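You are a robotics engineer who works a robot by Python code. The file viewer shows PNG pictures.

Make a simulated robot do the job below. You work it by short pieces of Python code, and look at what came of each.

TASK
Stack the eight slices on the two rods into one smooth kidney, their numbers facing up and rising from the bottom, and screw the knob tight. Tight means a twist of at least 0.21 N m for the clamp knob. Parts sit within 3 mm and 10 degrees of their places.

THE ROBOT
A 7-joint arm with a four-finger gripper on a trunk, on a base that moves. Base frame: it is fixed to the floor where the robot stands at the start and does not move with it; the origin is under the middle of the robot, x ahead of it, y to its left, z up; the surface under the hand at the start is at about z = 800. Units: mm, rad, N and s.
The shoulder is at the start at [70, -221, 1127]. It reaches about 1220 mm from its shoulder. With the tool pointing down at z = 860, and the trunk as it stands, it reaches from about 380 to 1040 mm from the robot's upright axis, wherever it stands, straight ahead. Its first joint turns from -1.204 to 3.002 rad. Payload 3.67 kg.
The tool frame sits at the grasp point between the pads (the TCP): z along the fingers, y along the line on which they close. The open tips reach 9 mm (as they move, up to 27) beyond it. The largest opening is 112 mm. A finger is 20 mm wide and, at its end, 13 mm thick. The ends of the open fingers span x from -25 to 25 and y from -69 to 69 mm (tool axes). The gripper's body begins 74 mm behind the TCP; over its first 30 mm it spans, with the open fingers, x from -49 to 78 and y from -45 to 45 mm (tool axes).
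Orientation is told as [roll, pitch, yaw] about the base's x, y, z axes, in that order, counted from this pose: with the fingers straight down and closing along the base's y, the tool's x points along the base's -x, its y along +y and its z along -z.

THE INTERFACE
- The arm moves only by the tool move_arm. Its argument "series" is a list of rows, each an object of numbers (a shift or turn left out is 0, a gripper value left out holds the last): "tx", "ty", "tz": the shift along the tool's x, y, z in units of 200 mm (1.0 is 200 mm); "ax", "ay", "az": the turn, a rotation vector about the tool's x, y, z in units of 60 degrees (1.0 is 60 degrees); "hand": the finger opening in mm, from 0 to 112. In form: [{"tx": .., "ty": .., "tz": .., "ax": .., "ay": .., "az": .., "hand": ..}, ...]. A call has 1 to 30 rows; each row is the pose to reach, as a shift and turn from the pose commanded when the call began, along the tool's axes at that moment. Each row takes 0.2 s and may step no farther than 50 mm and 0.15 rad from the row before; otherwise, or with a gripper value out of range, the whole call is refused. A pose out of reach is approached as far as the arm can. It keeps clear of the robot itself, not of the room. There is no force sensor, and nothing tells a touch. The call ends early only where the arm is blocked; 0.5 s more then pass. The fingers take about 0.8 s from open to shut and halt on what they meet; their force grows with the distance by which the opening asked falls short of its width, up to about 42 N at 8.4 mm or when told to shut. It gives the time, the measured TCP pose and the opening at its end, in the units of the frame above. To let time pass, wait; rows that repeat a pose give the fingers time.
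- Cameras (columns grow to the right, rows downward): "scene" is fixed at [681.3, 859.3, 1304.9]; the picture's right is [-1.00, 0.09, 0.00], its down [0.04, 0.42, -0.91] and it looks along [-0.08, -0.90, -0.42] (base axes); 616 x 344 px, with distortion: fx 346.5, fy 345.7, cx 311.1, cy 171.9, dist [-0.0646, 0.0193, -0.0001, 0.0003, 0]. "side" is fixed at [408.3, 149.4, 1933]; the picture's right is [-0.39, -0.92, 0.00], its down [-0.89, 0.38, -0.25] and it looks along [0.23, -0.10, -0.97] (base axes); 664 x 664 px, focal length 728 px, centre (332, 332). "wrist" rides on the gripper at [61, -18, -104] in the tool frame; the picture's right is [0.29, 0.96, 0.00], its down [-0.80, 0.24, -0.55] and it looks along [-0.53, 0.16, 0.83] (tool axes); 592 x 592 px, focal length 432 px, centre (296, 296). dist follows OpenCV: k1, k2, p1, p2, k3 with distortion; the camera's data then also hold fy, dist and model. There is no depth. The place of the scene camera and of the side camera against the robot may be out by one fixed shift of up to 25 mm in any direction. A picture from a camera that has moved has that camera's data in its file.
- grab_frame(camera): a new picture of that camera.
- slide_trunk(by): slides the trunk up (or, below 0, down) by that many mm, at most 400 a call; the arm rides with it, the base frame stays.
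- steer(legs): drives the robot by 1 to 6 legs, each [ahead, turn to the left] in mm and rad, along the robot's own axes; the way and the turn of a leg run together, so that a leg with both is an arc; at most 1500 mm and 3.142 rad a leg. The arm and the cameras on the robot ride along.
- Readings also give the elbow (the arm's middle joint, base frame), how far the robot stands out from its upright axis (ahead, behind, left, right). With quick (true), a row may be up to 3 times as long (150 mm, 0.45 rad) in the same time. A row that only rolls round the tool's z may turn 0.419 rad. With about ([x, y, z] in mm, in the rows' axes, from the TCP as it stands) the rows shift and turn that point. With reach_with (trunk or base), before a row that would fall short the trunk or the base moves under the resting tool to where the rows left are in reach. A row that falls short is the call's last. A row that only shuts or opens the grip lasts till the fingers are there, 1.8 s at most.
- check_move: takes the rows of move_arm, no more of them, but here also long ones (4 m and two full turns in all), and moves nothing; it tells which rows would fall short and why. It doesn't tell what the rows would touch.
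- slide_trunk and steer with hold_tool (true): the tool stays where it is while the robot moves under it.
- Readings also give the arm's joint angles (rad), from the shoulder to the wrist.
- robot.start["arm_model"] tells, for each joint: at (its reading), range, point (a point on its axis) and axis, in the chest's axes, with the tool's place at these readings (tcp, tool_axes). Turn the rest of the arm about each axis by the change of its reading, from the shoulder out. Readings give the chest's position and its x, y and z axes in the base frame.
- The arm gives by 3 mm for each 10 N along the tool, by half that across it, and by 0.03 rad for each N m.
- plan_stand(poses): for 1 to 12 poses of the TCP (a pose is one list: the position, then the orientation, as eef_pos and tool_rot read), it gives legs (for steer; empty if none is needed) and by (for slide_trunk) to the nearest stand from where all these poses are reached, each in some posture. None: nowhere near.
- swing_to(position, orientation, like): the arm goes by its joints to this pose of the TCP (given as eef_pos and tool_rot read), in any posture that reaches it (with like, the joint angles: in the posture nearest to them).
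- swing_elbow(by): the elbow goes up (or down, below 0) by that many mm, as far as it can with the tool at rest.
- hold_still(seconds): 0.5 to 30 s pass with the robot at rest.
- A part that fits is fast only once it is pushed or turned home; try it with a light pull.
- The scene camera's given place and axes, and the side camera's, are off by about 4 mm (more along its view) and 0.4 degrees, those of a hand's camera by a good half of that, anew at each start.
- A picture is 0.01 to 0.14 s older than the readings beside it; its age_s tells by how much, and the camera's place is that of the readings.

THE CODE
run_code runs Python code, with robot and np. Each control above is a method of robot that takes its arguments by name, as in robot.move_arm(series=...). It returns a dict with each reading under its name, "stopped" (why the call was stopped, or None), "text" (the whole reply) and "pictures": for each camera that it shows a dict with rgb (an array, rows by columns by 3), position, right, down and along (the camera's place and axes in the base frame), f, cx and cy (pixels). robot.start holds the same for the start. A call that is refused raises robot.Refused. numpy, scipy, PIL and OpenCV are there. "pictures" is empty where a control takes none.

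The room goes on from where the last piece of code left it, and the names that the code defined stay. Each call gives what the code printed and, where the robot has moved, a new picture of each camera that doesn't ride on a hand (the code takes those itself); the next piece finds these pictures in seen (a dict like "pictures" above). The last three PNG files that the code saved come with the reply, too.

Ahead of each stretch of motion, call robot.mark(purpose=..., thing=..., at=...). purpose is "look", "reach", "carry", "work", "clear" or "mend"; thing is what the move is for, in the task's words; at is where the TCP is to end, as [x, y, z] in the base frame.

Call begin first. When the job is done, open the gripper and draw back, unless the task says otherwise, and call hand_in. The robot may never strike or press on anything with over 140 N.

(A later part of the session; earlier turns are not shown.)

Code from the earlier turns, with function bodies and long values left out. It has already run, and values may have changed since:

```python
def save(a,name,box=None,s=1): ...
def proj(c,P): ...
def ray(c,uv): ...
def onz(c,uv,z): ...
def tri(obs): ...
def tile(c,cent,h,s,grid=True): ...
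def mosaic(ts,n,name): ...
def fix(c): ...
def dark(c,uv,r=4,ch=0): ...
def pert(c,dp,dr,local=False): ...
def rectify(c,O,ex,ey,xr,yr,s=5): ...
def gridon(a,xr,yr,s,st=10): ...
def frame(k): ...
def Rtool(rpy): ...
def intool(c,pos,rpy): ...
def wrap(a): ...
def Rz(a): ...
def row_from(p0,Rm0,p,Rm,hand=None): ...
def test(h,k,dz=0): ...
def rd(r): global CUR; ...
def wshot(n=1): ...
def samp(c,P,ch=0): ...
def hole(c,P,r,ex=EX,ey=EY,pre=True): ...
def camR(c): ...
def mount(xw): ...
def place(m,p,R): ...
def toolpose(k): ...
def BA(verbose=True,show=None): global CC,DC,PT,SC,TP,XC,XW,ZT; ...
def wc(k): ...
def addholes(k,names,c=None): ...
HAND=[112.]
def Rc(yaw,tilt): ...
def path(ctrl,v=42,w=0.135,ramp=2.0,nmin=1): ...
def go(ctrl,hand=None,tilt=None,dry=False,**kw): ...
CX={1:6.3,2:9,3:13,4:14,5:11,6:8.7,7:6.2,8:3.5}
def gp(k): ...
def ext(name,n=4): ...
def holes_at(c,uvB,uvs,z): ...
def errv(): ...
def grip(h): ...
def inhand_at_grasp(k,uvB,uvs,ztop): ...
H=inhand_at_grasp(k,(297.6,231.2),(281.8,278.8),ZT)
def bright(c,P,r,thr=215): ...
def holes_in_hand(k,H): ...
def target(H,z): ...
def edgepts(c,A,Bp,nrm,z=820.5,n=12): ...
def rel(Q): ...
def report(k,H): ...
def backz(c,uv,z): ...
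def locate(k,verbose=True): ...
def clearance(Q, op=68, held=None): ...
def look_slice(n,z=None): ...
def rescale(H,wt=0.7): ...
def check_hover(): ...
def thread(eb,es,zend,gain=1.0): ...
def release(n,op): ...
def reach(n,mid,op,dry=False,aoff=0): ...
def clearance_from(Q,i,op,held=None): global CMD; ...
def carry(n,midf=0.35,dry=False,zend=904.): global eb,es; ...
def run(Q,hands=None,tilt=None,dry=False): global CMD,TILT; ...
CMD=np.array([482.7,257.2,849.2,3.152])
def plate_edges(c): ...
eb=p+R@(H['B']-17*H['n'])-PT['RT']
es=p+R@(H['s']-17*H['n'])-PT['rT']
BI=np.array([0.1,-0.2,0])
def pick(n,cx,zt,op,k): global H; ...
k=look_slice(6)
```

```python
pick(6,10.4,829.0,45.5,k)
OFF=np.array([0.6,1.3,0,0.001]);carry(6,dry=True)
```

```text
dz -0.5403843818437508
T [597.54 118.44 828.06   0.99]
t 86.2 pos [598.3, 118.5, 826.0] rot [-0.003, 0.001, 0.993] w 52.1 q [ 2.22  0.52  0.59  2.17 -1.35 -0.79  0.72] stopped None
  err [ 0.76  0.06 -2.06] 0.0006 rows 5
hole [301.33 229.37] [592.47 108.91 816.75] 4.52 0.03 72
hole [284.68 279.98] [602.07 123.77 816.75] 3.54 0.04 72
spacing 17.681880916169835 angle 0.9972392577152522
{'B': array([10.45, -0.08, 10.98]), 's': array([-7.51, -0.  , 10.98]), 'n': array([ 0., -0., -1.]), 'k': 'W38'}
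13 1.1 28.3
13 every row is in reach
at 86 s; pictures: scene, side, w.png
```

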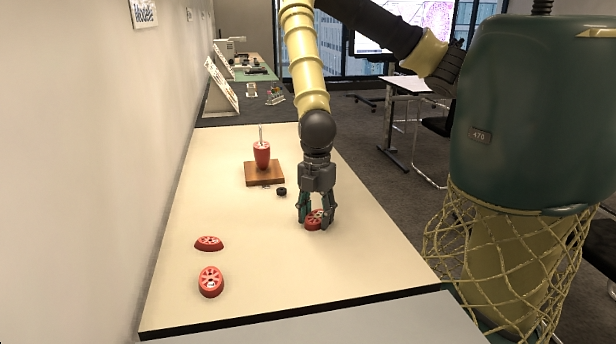

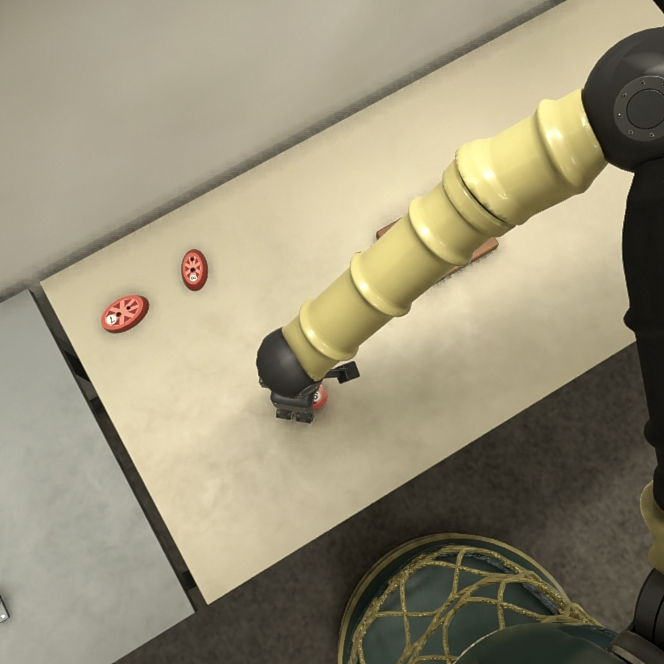

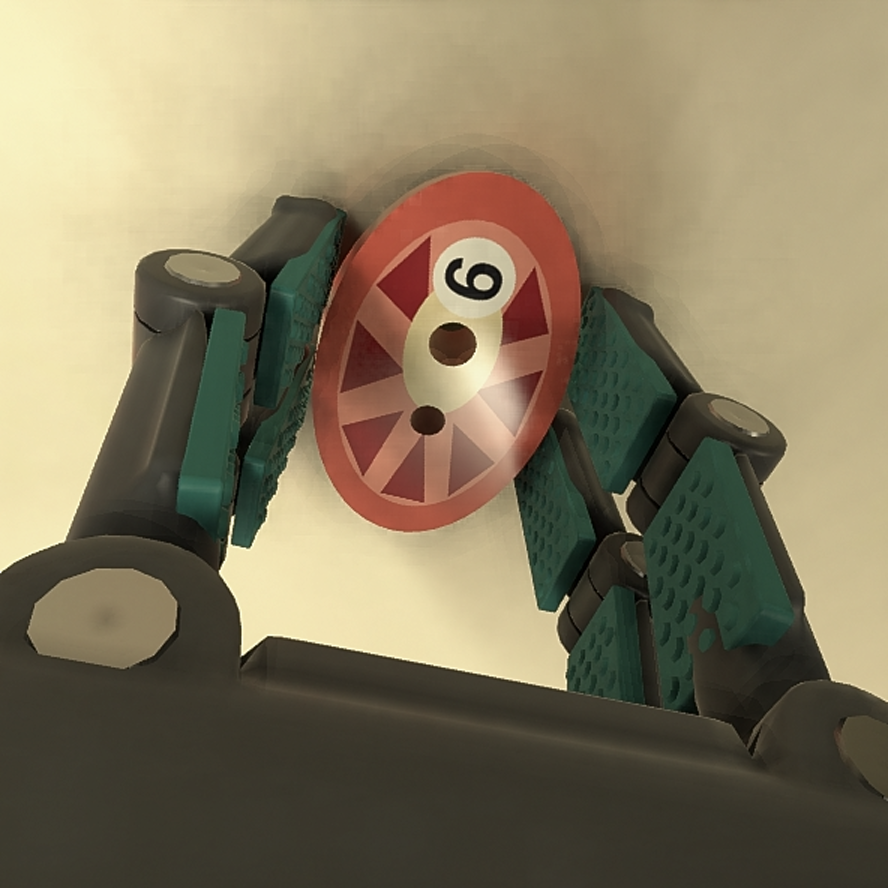

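```python
rescale(H,0.8);carry(6,zend=934.)
```

```text
13 1.1 28.2
13 every row is in reach
t 90.0 pos [741.4, -180.6, 1006.2] rot [-0.003, -0.006, 1.697] w 52.1 q [ 2.71  1.24  0.46  2.02 -1.3  -1.44 -0.68] stopped None
  err [-0.61  1.22  0.47] -0.0011 rows 13
  in hand B [301.31 229.46] [10.31 -0.05 11.23] 4.58 0.27 72
  in hand s [284.62 280.1 ] [-7.7   0.03 11.22] 3.58 0.04 72
  slip [-0.03  0.   -0.  ] [-0.05 -0.01  0.  ]
W39 shift [ 0.96  0.09  0.67 -0.04 -0.04  0.78] {'u0': (19, -0.02), 'v0': (36, -0.01), 'v1': (37, -0.0)} sd 0.09
  big [-0.24  0.17  6.14] small [-0.22  0.18 24.22] true-cmd [0.35 1.31 1.14] tilt [  1.2   -5.65 999.98]
at 90 s; pictures: scene, side, w.png
```

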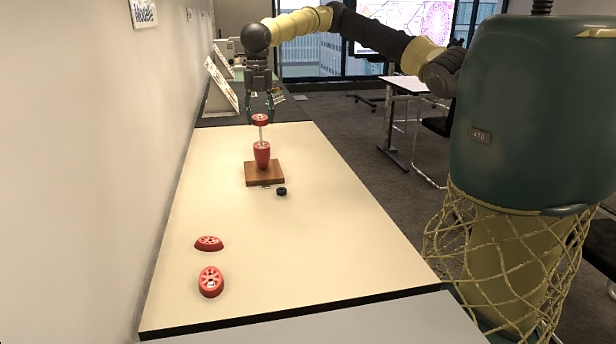

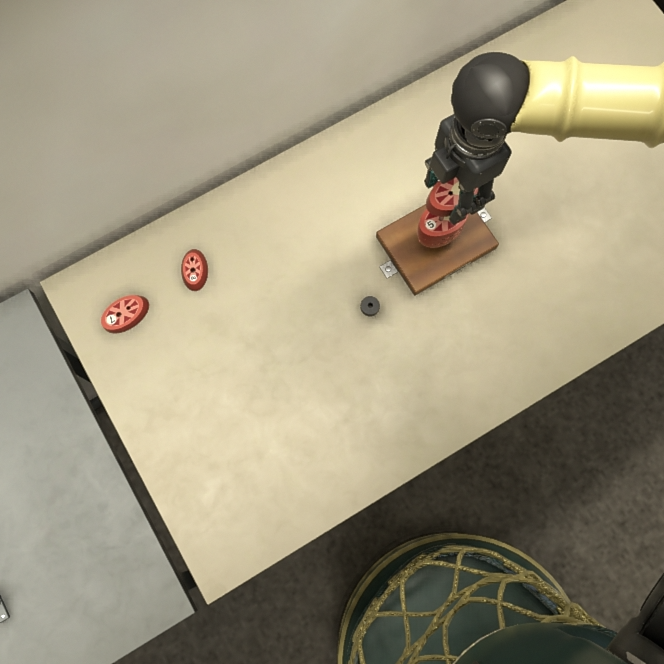

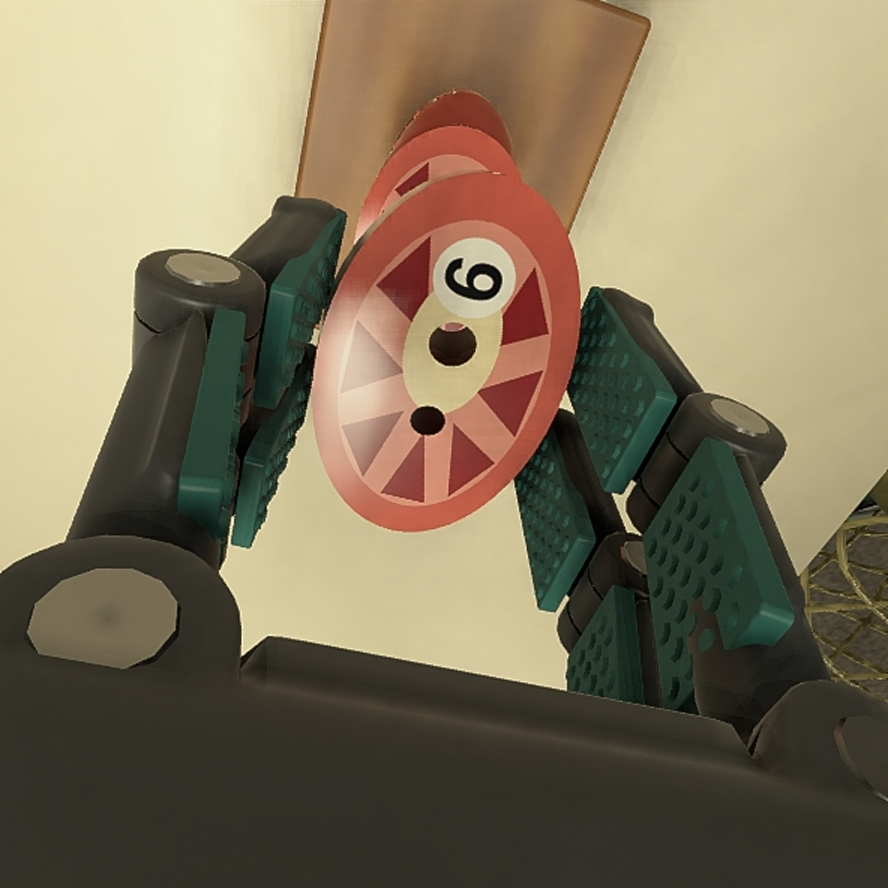

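```python
ok=thread(eb-BI,es-BI,906.0+H['B'][2]+17,gain=0.7)
```

```text
t 91.2 pos [742.0, -179.9, 992.9] rot [-0.001, -0.004, 1.697] w 52.1 q [ 2.7   1.24  0.45  2.03 -1.31 -1.42 -0.68] stopped None
  err [-0.25  2.18 -0.68] -0.002 rows 4
  in hand B [301.3  229.44] [10.31 -0.05 11.23] 4.59 0.03 72
  in hand s [284.62 280.11] [-7.7   0.03 11.22] 3.58 0.04 72
W40 shift [ 0.65 -0.91  0.82 -0.06 -0.02  0.95] {'u0': (18, -0.0), 'v0': (35, 0.02), 'v1': (38, -0.01)} sd 0.09
  big [ 0.01 -0.19 -6.99]
t 92.6 pos [741.9, -180.9, 935.2] rot [-0.001, -0.004, 1.697] w 52.1 q [ 2.62  1.25  0.42  2.04 -1.38 -1.33 -0.67] stopped None
  err [-0.34  1.05  0.97] -0.002 rows 6
W41 shift [ 0.7  -0.49 -0.24 -0.58  0.13 -0.83] {'u0': (20, -0.05), 'u1': (4, 0.58), 'v0': (31, 0.07), 'v1': (38, -0.03)} sd 0.15
  top of slice at [ 743.95 -191.59  923.69]
at 93 s; pictures: scene, side, a.png, w.png
```

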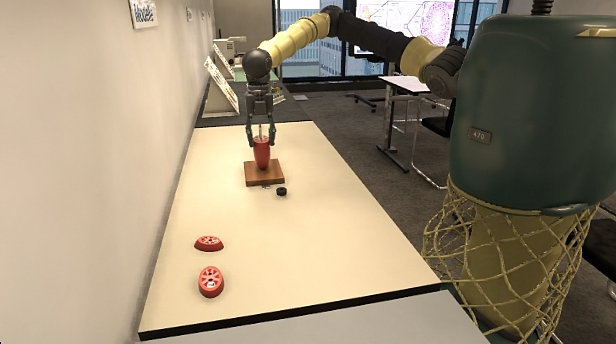

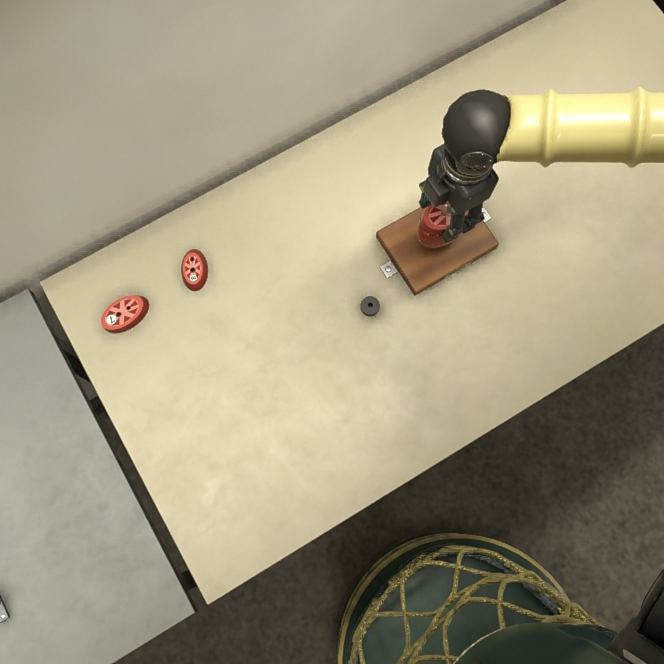

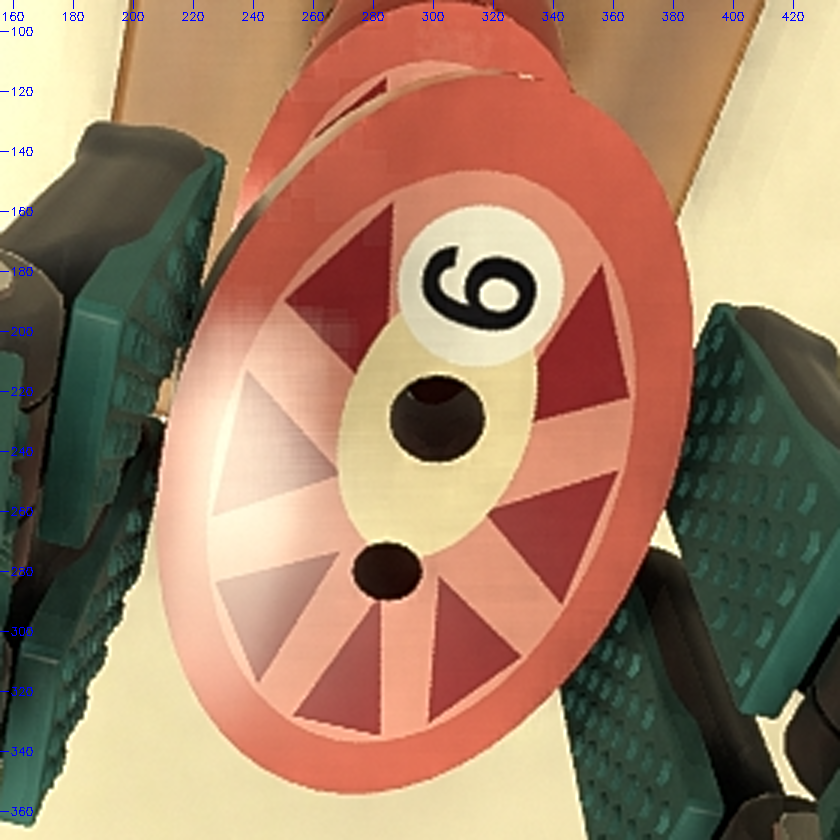

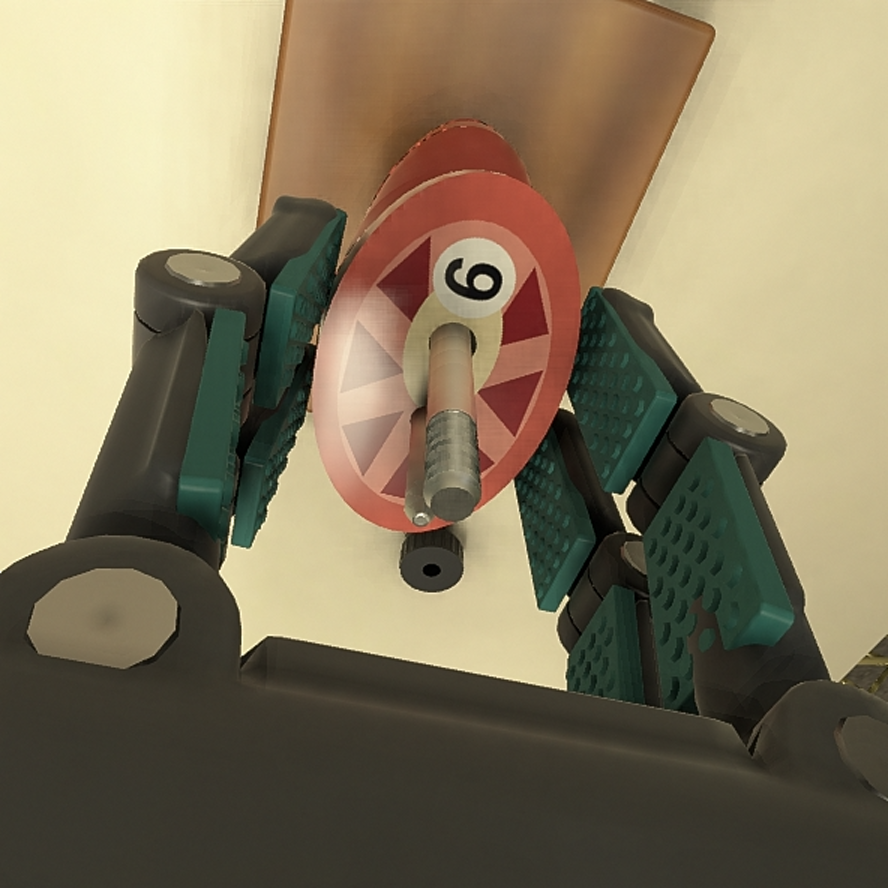

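```python
KT6=release(6,70)
G,a=gp(7);print(G,a,wrap(a-CMD[3]))
CX[7]=8.2
def reach2(n,op,dry=False):
    G,a=gp(n);a=CMD[3]+wrap(a-CMD[3]);c0=CMD.copy();g=np.array([G[0]-0.5,G[1]-1.4,872,a-0.003]);D=g-c0
    ctrl=[[c0[0],c0[1],1005,c0[3]],[c0[0],c0[1]+5,1045,c0[3]+D[3]*0.04]]
    for f,z in((0.35,1025),(0.8,975)):
        m=c0+D*f;m[2]=z;ctrl.append(m)
    ctrl+=[g+[0,0,45,-D[3]*0.03],g]
    Q=path(ctrl,w=0.145);print('rows',len(Q),'clear',[clearance_from(Q,i,op) for i in range(1,6)],'max step',np.abs(np.diff(Q[:,3])).max())
    go(ctrl,dry=True,w=0.145)
    if dry: return
    robot.mark(purpose='reach',thing=f'slice {n}',at=[float(G[0]),float(G[1]),828.])
    go(ctrl,hand=op if abs(op-HAND[0])>3 else None,w=0.145)
reach2(7,70,dry=True)
```

```text
t 93.3 pos [742.0, -180.8, 935.3] rot [-0.001, -0.006, 1.697] w 70.1 q [ 2.62  1.25  0.42  2.04 -1.38 -1.32 -0.67] stopped None
  err [-0.24  1.15  1.07] -0.002 rows 1
W42 shift [ 0.81 -0.7  -0.44 -1.65  0.5  -3.46] {'u0': (19, -0.14), 'u1': (29, 0.12), 'v0': (26, 0.15), 'v1': (42, -0.09)} sd 0.24
[826.67 325.3  816.76] -1.3384109159675124 -3.037448812481644
rows 25 clear [30.4, 30.5, 34.2, 43.8, 52.3] max step 0.14166895711582267
25 every row is in reach
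at 93 s; pictures: scene, side, b.png
```

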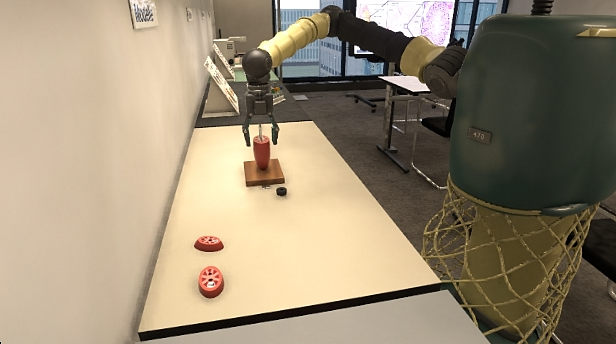

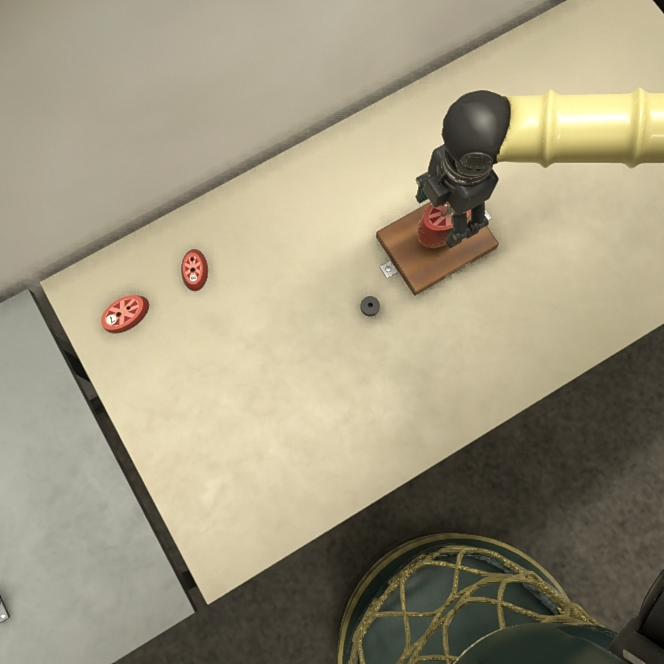

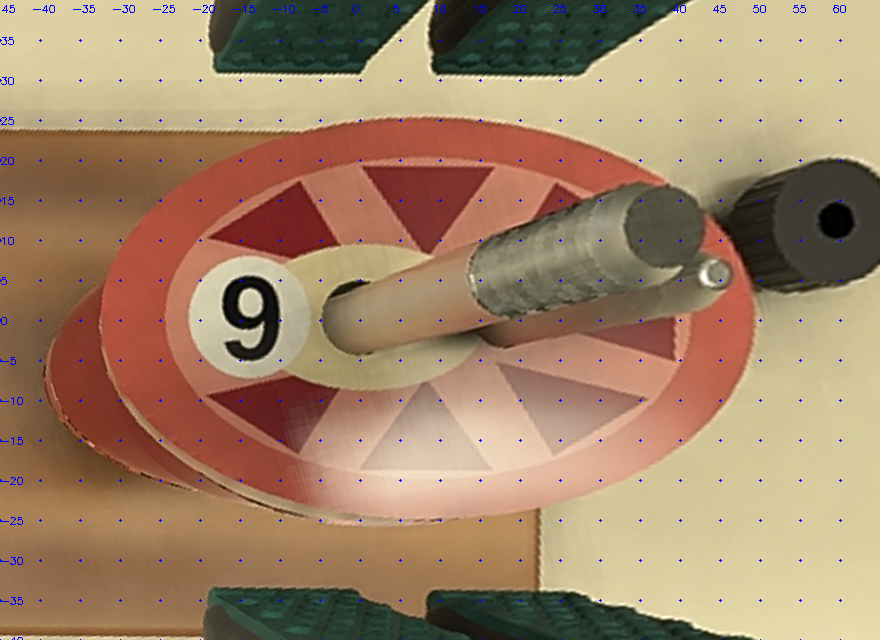

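```python
reach2(7,70);print(CUR['elbow'])
k=look_slice(7)
```

```text
rows 25 clear [30.4, 30.5, 34.2, 43.8, 52.3] max step 0.14166895711582267
25 every row is in reach
t 99.4 pos [827.2, 322.8, 872.5] rot [0.002, 0.003, -1.338] w 70.1 q [ 2.11  0.06  0.42  1.33 -0.5  -0.89  2.29] stopped None
  err [0.57 0.84 0.5 ] 0.0034 rows 25
[581.8, 10.0, 1370.5]
hole [300.35 182.37] [825.66 332.03 816.75] 4.57 0.04 72
hole [287.4  224.47] [829.87 314.58 816.75] 3.57 0.04 72
spacing 17.94326514329721 angle -1.3344722963884512
moved by [ 0.42  0.69 -0.  ]
at 99 s; pictures: scene, side, w.png, a.png
```

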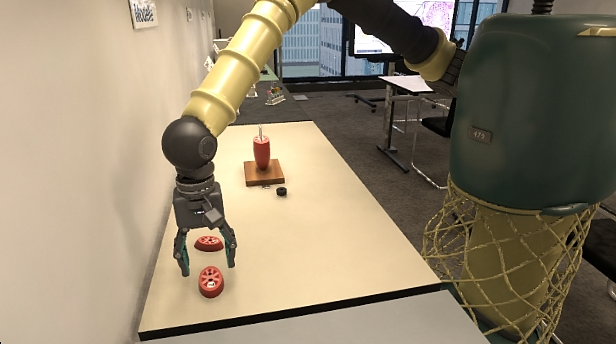

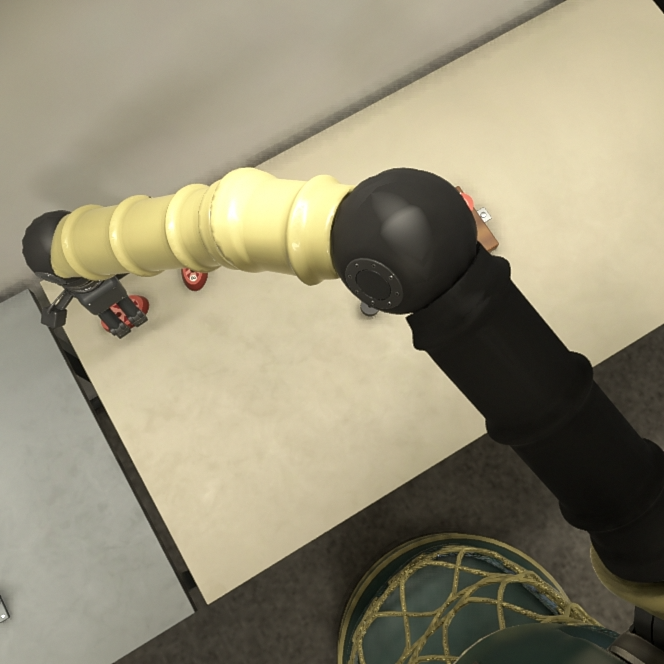

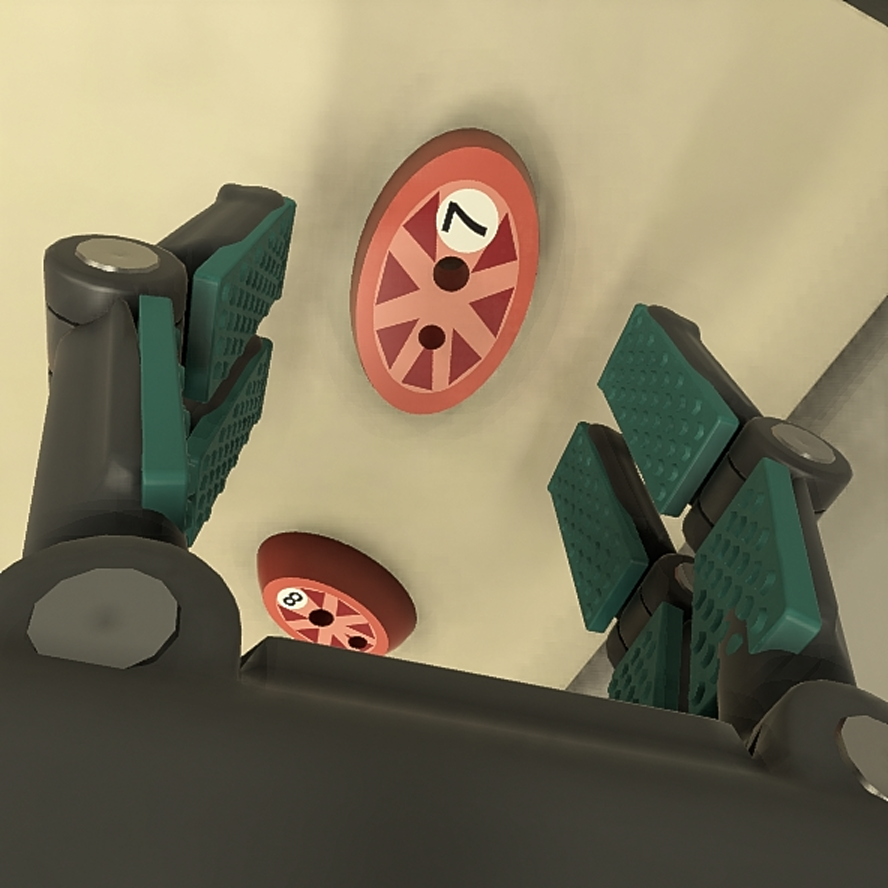

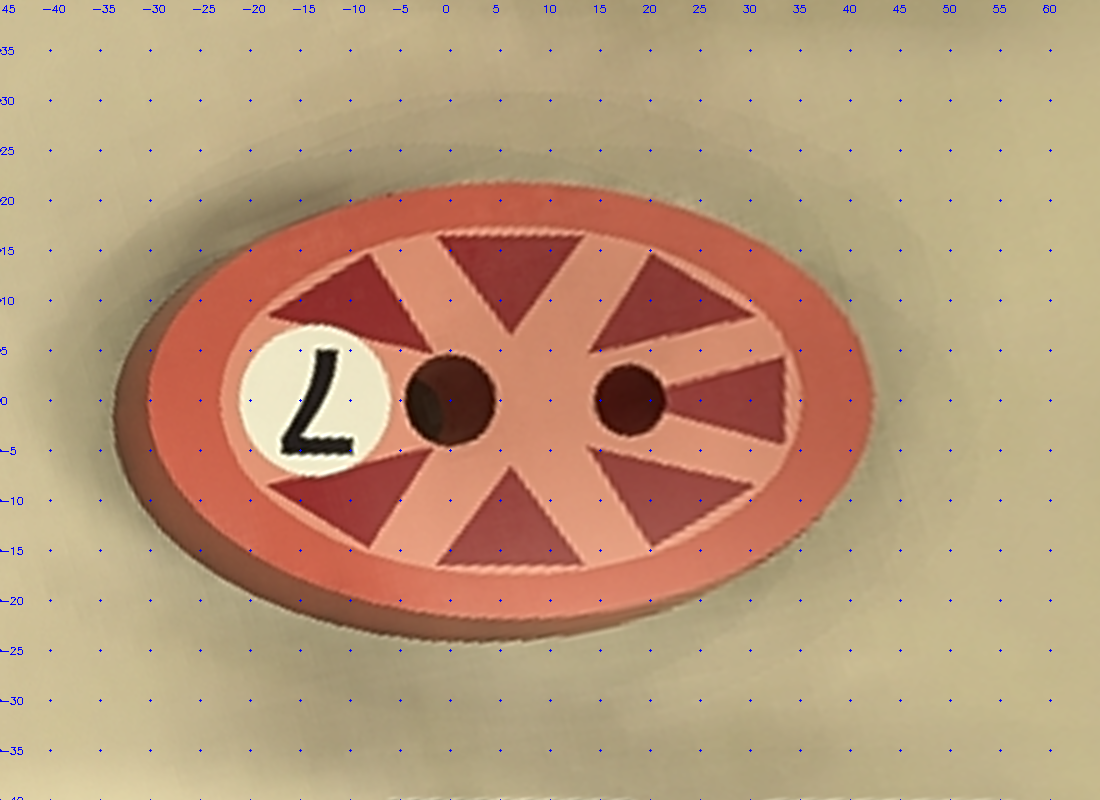

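```python
pick(7,8.3,828.8,42.5,k)
def carry2(n,zend,dry=False):
    global eb,es
    T=target(H,972.5+H['B'][2]+17+5)-OFF;c0=CMD.copy();D=T-c0;assert 0<D[3]<3.2
    ctrl=[c0+[0,0,60,D[3]*0.04]]
    for f,z in((0.15,965),(0.6,1030),(0.96,T[2]+32)):
        m=c0+D*f;m[2]=z;ctrl.append(m)
    ctrl+=[T+[0,0,22,0],T]
    Q=path(ctrl,w=0.145);print(len(Q),clearance(Q,55,H['B'][2]+17),clearance(Q[:-2],55,H['B'][2]+17));go(ctrl,dry=True,w=0.145)
    if dry: print(Q);return
    robot.mark(purpose='carry',thing=f'slice {n}',at=[float(T[0]),float(T[1]),zend])
    go(ctrl,w=0.145);eb,es=check_hover()
carry2(7,952.,dry=True)
```

```text
dz -0.43012519678234185
T [827.12 322.99 827.87  -1.34]
t 101.0 pos [827.3, 324.8, 828.4] rot [0.0, 0.003, -1.338] w 48.6 q [ 2.06  0.04  0.41  1.32 -0.51 -0.85  2.29] stopped None
  err [0.18 1.81 0.53] -0.0001 rows 5
hole [298.57 236.84] [825.5  332.24 816.75] 4.58 0.04 72
hole [282.3  286.25] [829.68 314.78 816.75] 3.59 0.04 72
spacing 17.955528084163866 angle -1.3359289459258925
{'B': array([ 7.5 , -0.02, 11.92]), 's': array([-10.49,   0.05,  11.85]), 'n': array([ 0.,  0., -1.]), 'k': 'W44'}
24 1.1 26.1
24 every row is in reach
[[ 827.06  322.61  838.16   -1.32]
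 [ 826.02  316.41  868.31   -1.24]
 [ 822.7   296.5   903.81   -1.11]
 [ 818.34  270.38  929.38   -0.97]
 [ 813.86  243.55  947.73   -0.82]
 [ 809.49  217.37  961.85   -0.68]
 [ 805.25  192.01  973.37   -0.54]
 [ 801.11  167.19  983.13   -0.4 ]
 [ 797.02  142.72  991.61   -0.25]
 [ 792.98  118.52  999.05   -0.11]
 [ 788.97   94.49 1005.64    0.03]
 [ 784.98   70.6  1011.47    0.17]
 [ 781.01   46.79 1016.61    0.31]
 [ 777.04   23.02 1021.1     0.46]
 [ 773.07   -0.75 1024.94    0.6 ]
 [ 769.1   -24.51 1028.16    0.74]
 [ 765.13  -48.28 1030.78    0.88]
 [ 761.16  -72.05 1032.77    1.03]
 [ 757.2   -95.81 1034.11    1.17]
 [ 753.23 -119.58 1034.71    1.31]
 [ 749.26 -143.35 1034.35    1.45]
 [ 745.29 -167.11 1031.51    1.59]
 [ 742.53 -183.64 1016.63    1.69]
 [ 742.36 -184.69 1006.42    1.7 ]]
at 101 s; pictures: scene, side, w.png
```

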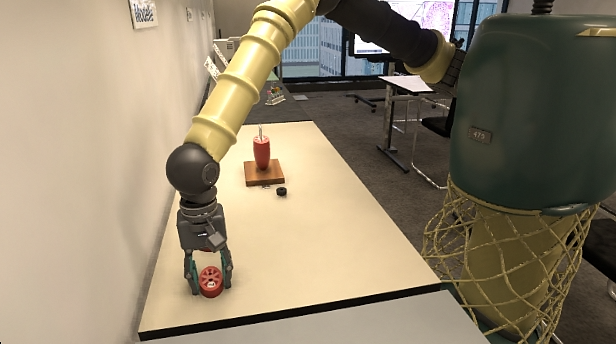

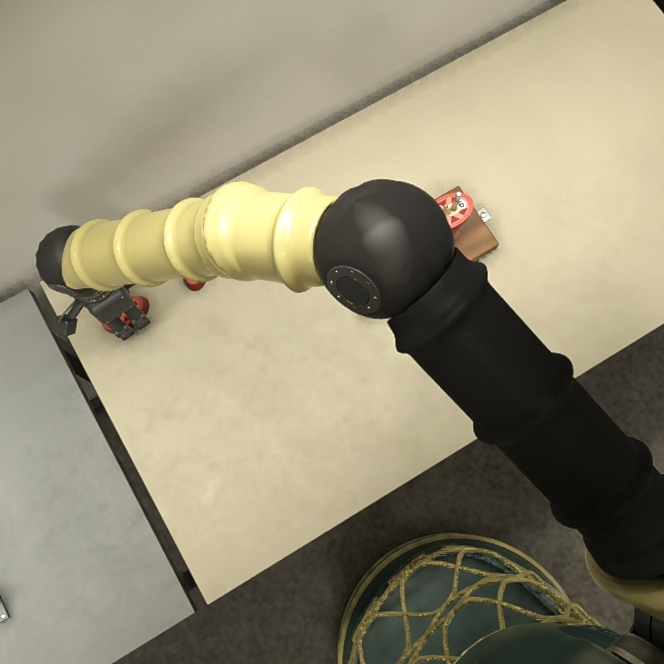

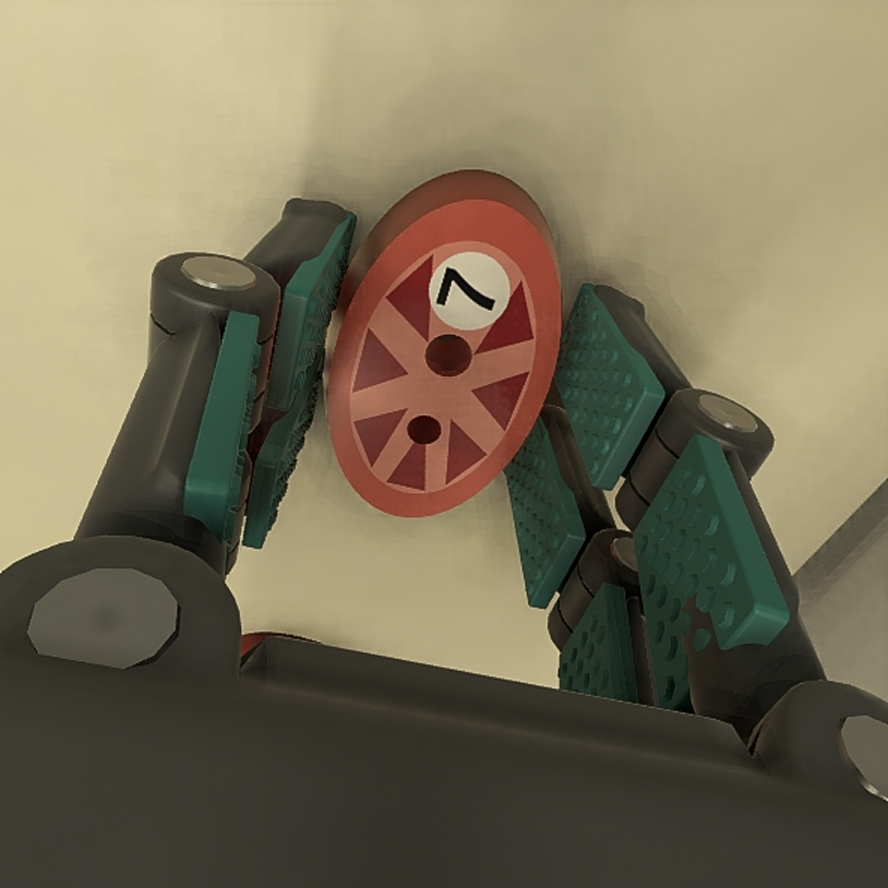

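```python
carry2(7,952.)
```

```text
24 1.1 26.1
24 every row is in reach
t 106.4 pos [741.9, -185.7, 1005.4] rot [-0.005, -0.002, 1.701] w 48.6 q [ 2.7   1.26  0.47  2.03 -1.31 -1.45 -0.69] stopped None
  err [-0.46 -1.01 -1.02] 0.0018 rows 24
  in hand B [298.61 237.08] [ 7.43  0.02 11.92] 4.57 0.23 72
  in hand s [282.28 286.36] [-10.54   0.05  11.85] 3.57 0.03 72
  slip [-0.07  0.03 -0.  ] [-0.04  0.   -0.  ]
W45 shift [ 0.18  0.58  1.27  0.03 -0.    0.54] {'u0': (45, 0.0), 'v0': (37, 0.02), 'v1': (41, -0.03)} sd 0.09
  big [-0.77 -1.63  5.29] small [-0.78 -1.63 23.38] true-cmd [-0.28 -0.43  0.26] tilt [ -3.73  -6.7  999.97]
at 106 s; pictures: scene, side, w.png
```

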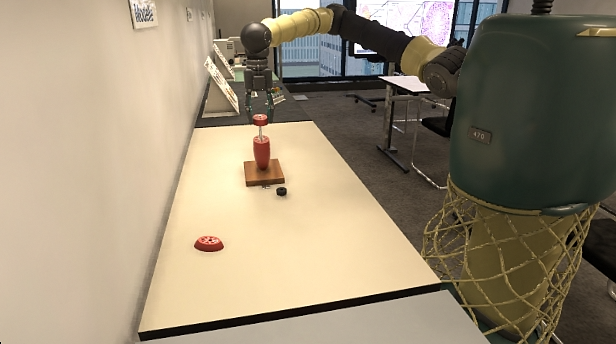

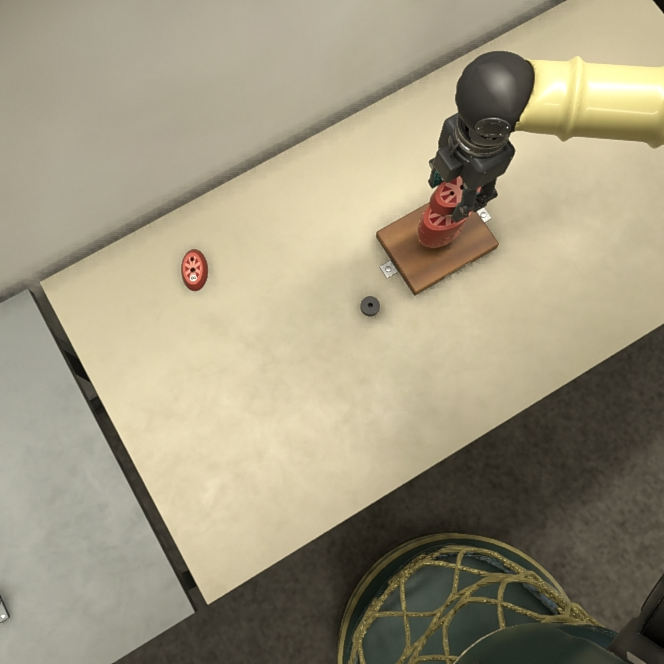

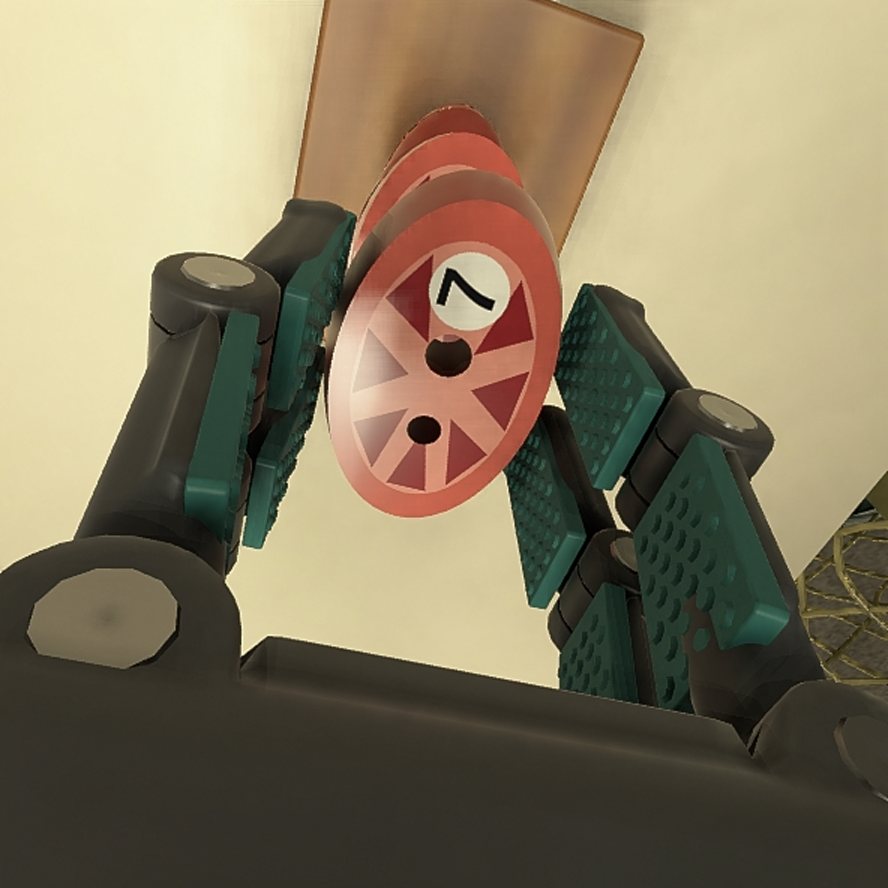

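```python
ok=thread(eb-BI,es-BI,923.0+H['B'][2]+17,gain=0.55)
```

```text
t 107.5 pos [743.3, -184.0, 995.8] rot [-0.003, -0.002, 1.699] w 48.6 q [ 2.69  1.25  0.46  2.03 -1.32 -1.43 -0.69] stopped None
  err [ 0.47 -0.1   0.68] 0.0003 rows 4
  in hand B [298.58 237.04] [ 7.44  0.   11.92] 4.57 0.04 72
  in hand s [282.28 286.38] [-10.54   0.05  11.85] 3.57 0.03 72
W46 shift [ 0.26  0.83  0.51  0.06 -0.    0.79] {'u0': (37, -0.01), 'v0': (35, 0.01), 'v1': (43, 0.02)} sd 0.09
  big [ 0.68  0.33 -5.07]
t 108.9 pos [743.3, -183.0, 951.6] rot [-0.005, -0.001, 1.701] w 48.6 q [ 2.63  1.26  0.44  2.04 -1.37 -1.37 -0.67] stopped None
  err [ 0.89  1.14 -0.32] 0.0023 rows 5
W47 shift [-0.38 -0.35  1.32 -0.34  0.1  -0.47] {'u0': (36, -0.03), 'u1': (2, 0.9), 'v0': (32, 0.04), 'v1': (38, -0.03)} sd 0.15
  top of slice at [ 743.95 -190.75  940.99]
at 109 s; pictures: scene, side, a.png, w.png
```

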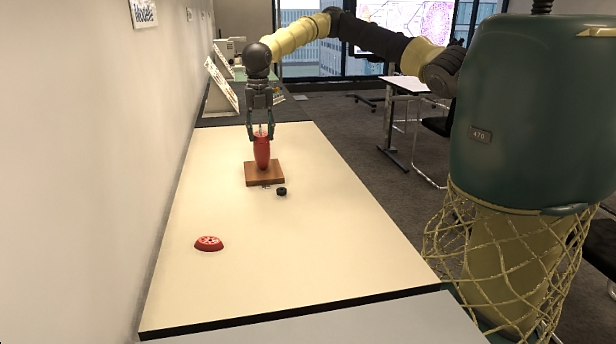

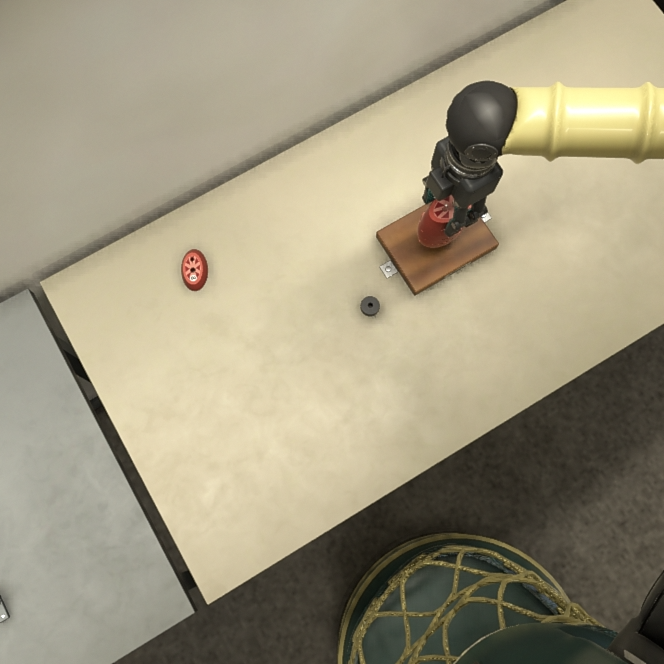

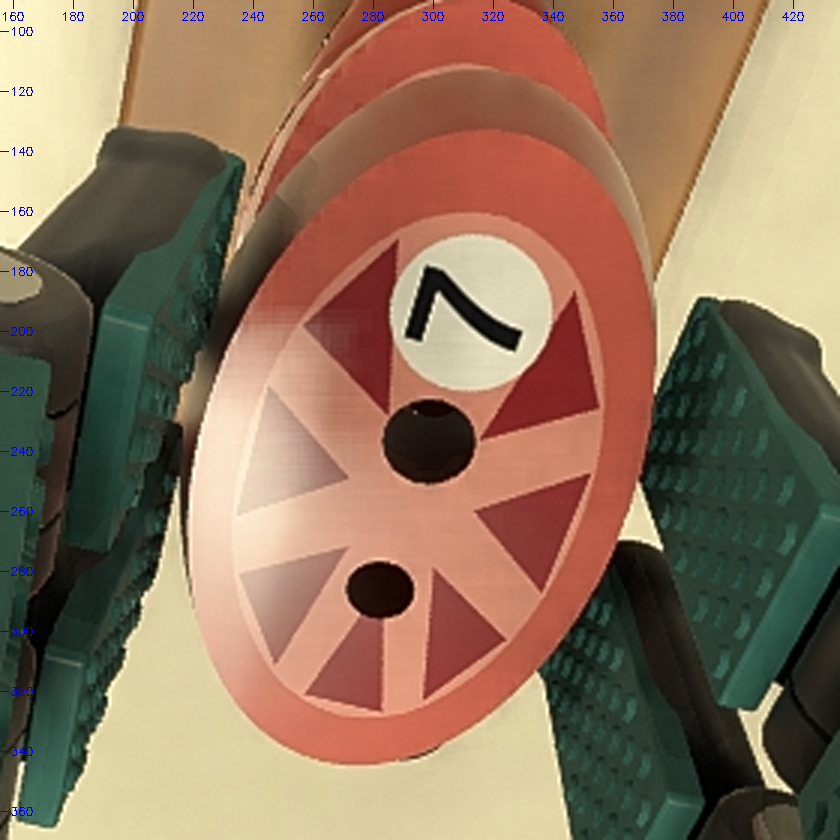

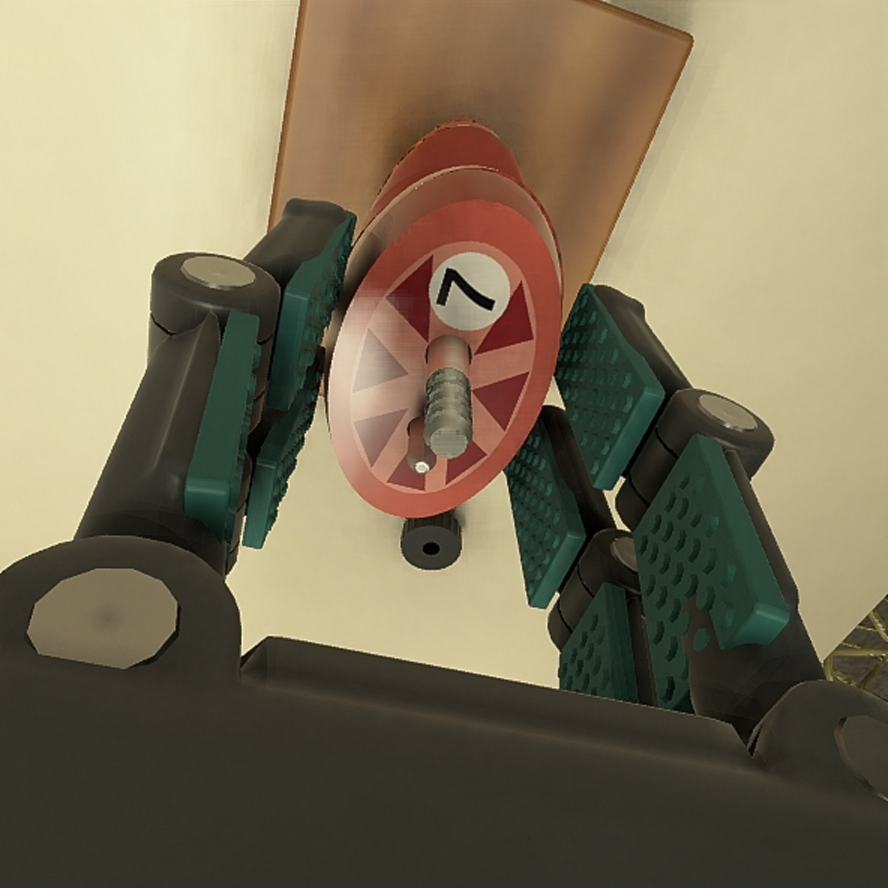

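```python
KT7=release(7,64)
CX[8]=5.7
reach2(8,64);print(CUR['elbow'])
k=look_slice(8)
```

```text
t 109.5 pos [742.7, -183.7, 952.2] rot [-0.005, -0.001, 1.701] w 64.7 q [ 2.63  1.26  0.44  2.04 -1.37 -1.37 -0.67] stopped None
  err [0.29 0.44 0.28] 0.0023 rows 1
W48 shift [ 0.77  0.08 -0.59 -4.9   0.49 -1.98] {'u0': (38, -0.09), 'u1': (28, 0.15), 'v0': (29, 0.15), 'v1': (47, -0.11)} sd 0.31
rows 18 clear [27.3, 27.5, 36.2, 46.3, 64.1] max step 0.13956882490621764
18 every row is in reach
t 113.6 pos [853.6, 196.5, 871.4] rot [0.004, -0.002, -0.305] w 64.7 q [ 2.13  0.34  0.52  1.48 -0.81 -0.92  1.33] stopped None
  err [ 0.32  0.61 -0.6 ] 0.0024 rows 18
[621.7, -130.4, 1362.9]
hole [299.37 189.86] [847.76 199.54 816.75] 4.57 0.04 72
hole [286.38 231.15] [864.82 194.15 816.75] 3.58 0.13 58
spacing 17.886026072961357 angle -0.30571348813808974
moved by [-0.58  0.54  0.01]
at 114 s; pictures: scene, side, b.png, w.png, a.png
```

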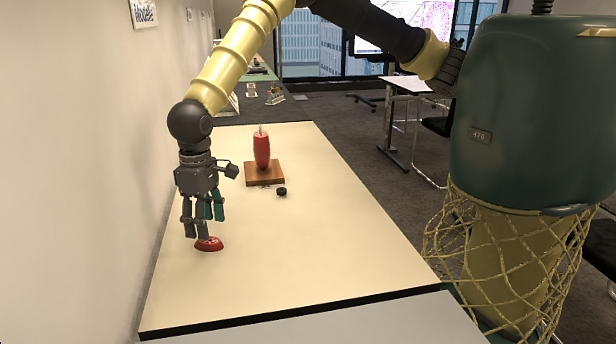

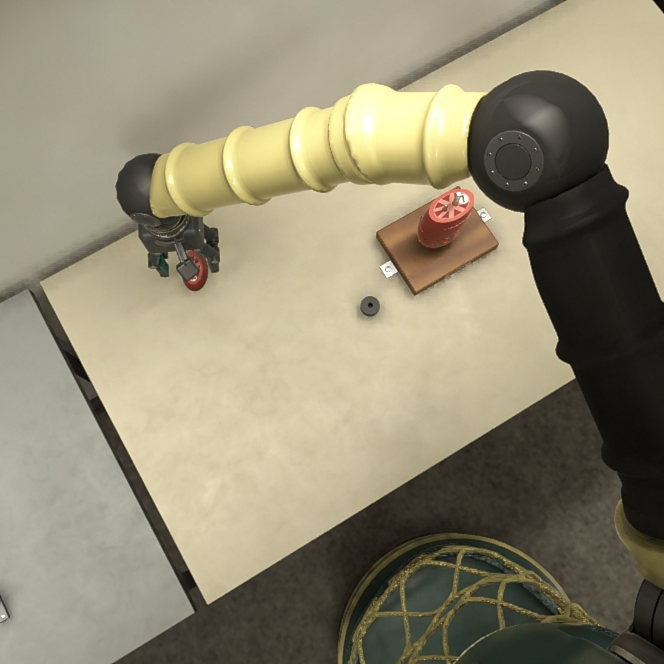

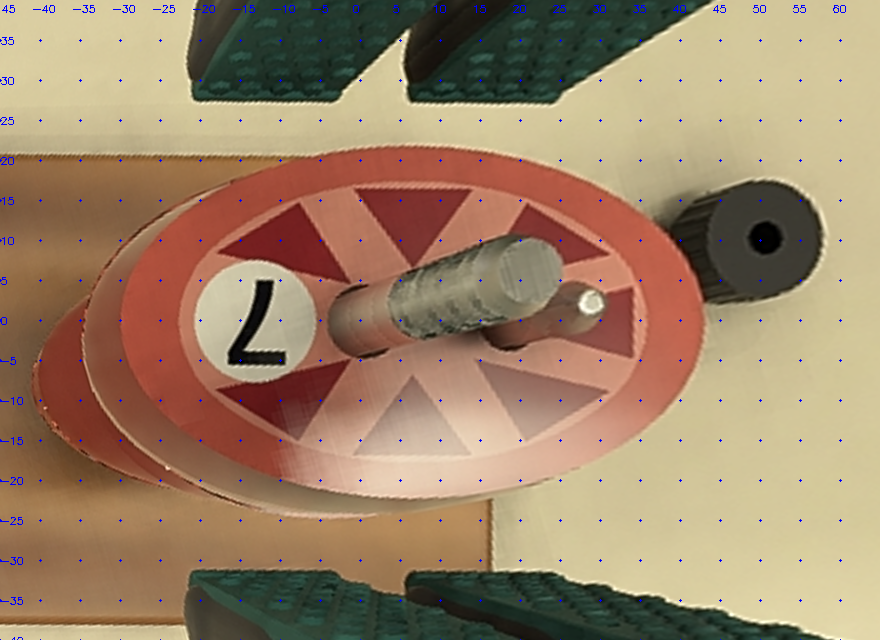

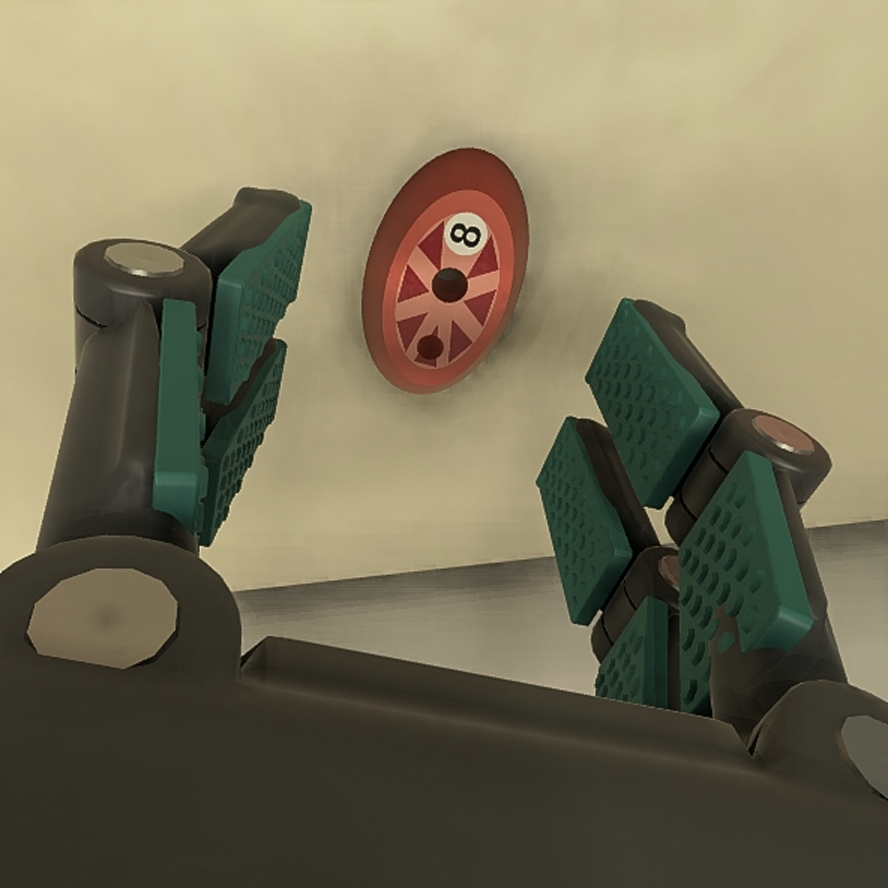

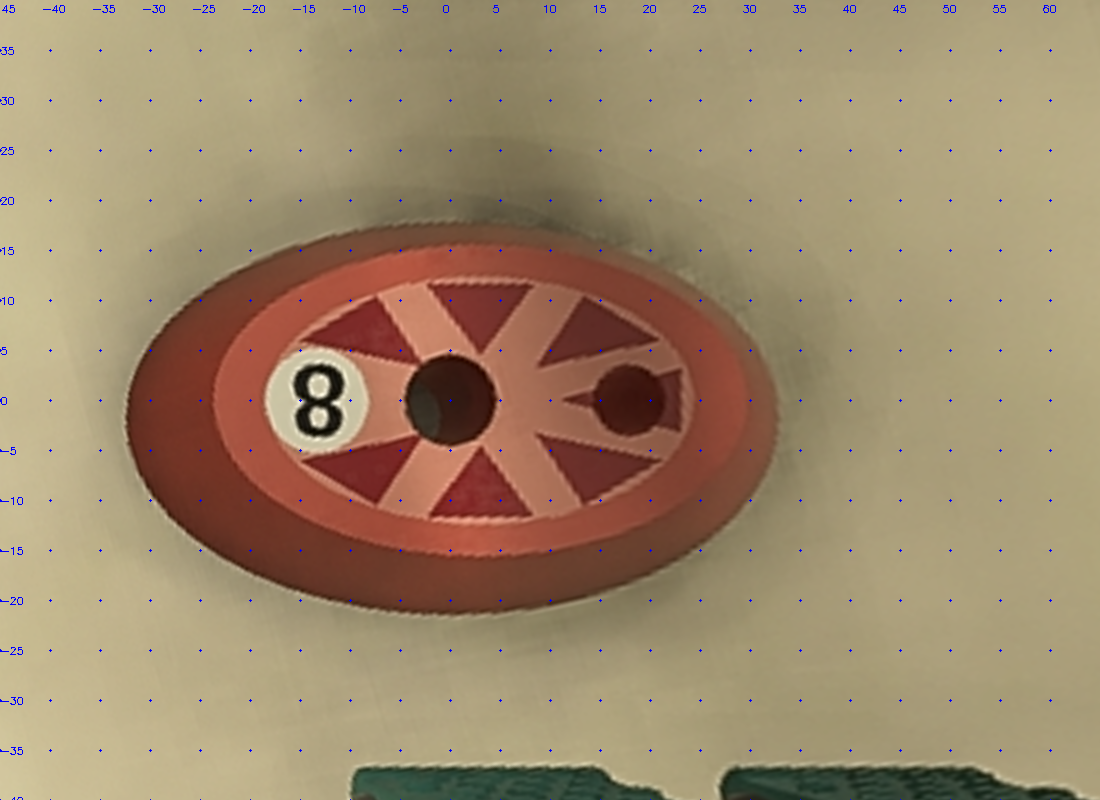

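```python
pick(8,5.9,828.6,36.5,k)
mosaic([tile(wc(H['k']),(296,240),120,4)],1,'a.png')
```

```text
dz -0.8586007026516427
T [853.39 197.16 828.34  -0.31]
t 115.2 pos [854.5, 197.5, 828.0] rot [0.001, 0.001, -0.306] w 41.4 q [ 2.06  0.34  0.52  1.47 -0.84 -0.88  1.34] stopped None
  err [ 1.11  0.34 -0.34] 0.0021 rows 5
hole [297.26 241.57] [848.55 199.36 816.75] 4.56 0.04 72
hole [281.13 290.09] [865.55 194.01 816.75] 3.59 0.09 69
spacing 17.82516451475223 angle -0.3050978745848148
{'B': array([ 5.76,  0.1 , 12.22]), 's': array([-12.21,   0.13,  12.19]), 'n': array([ 0.,  0., -1.]), 'k': 'W50'}
at 115 s; pictures: scene, side, w.png, a.png
```

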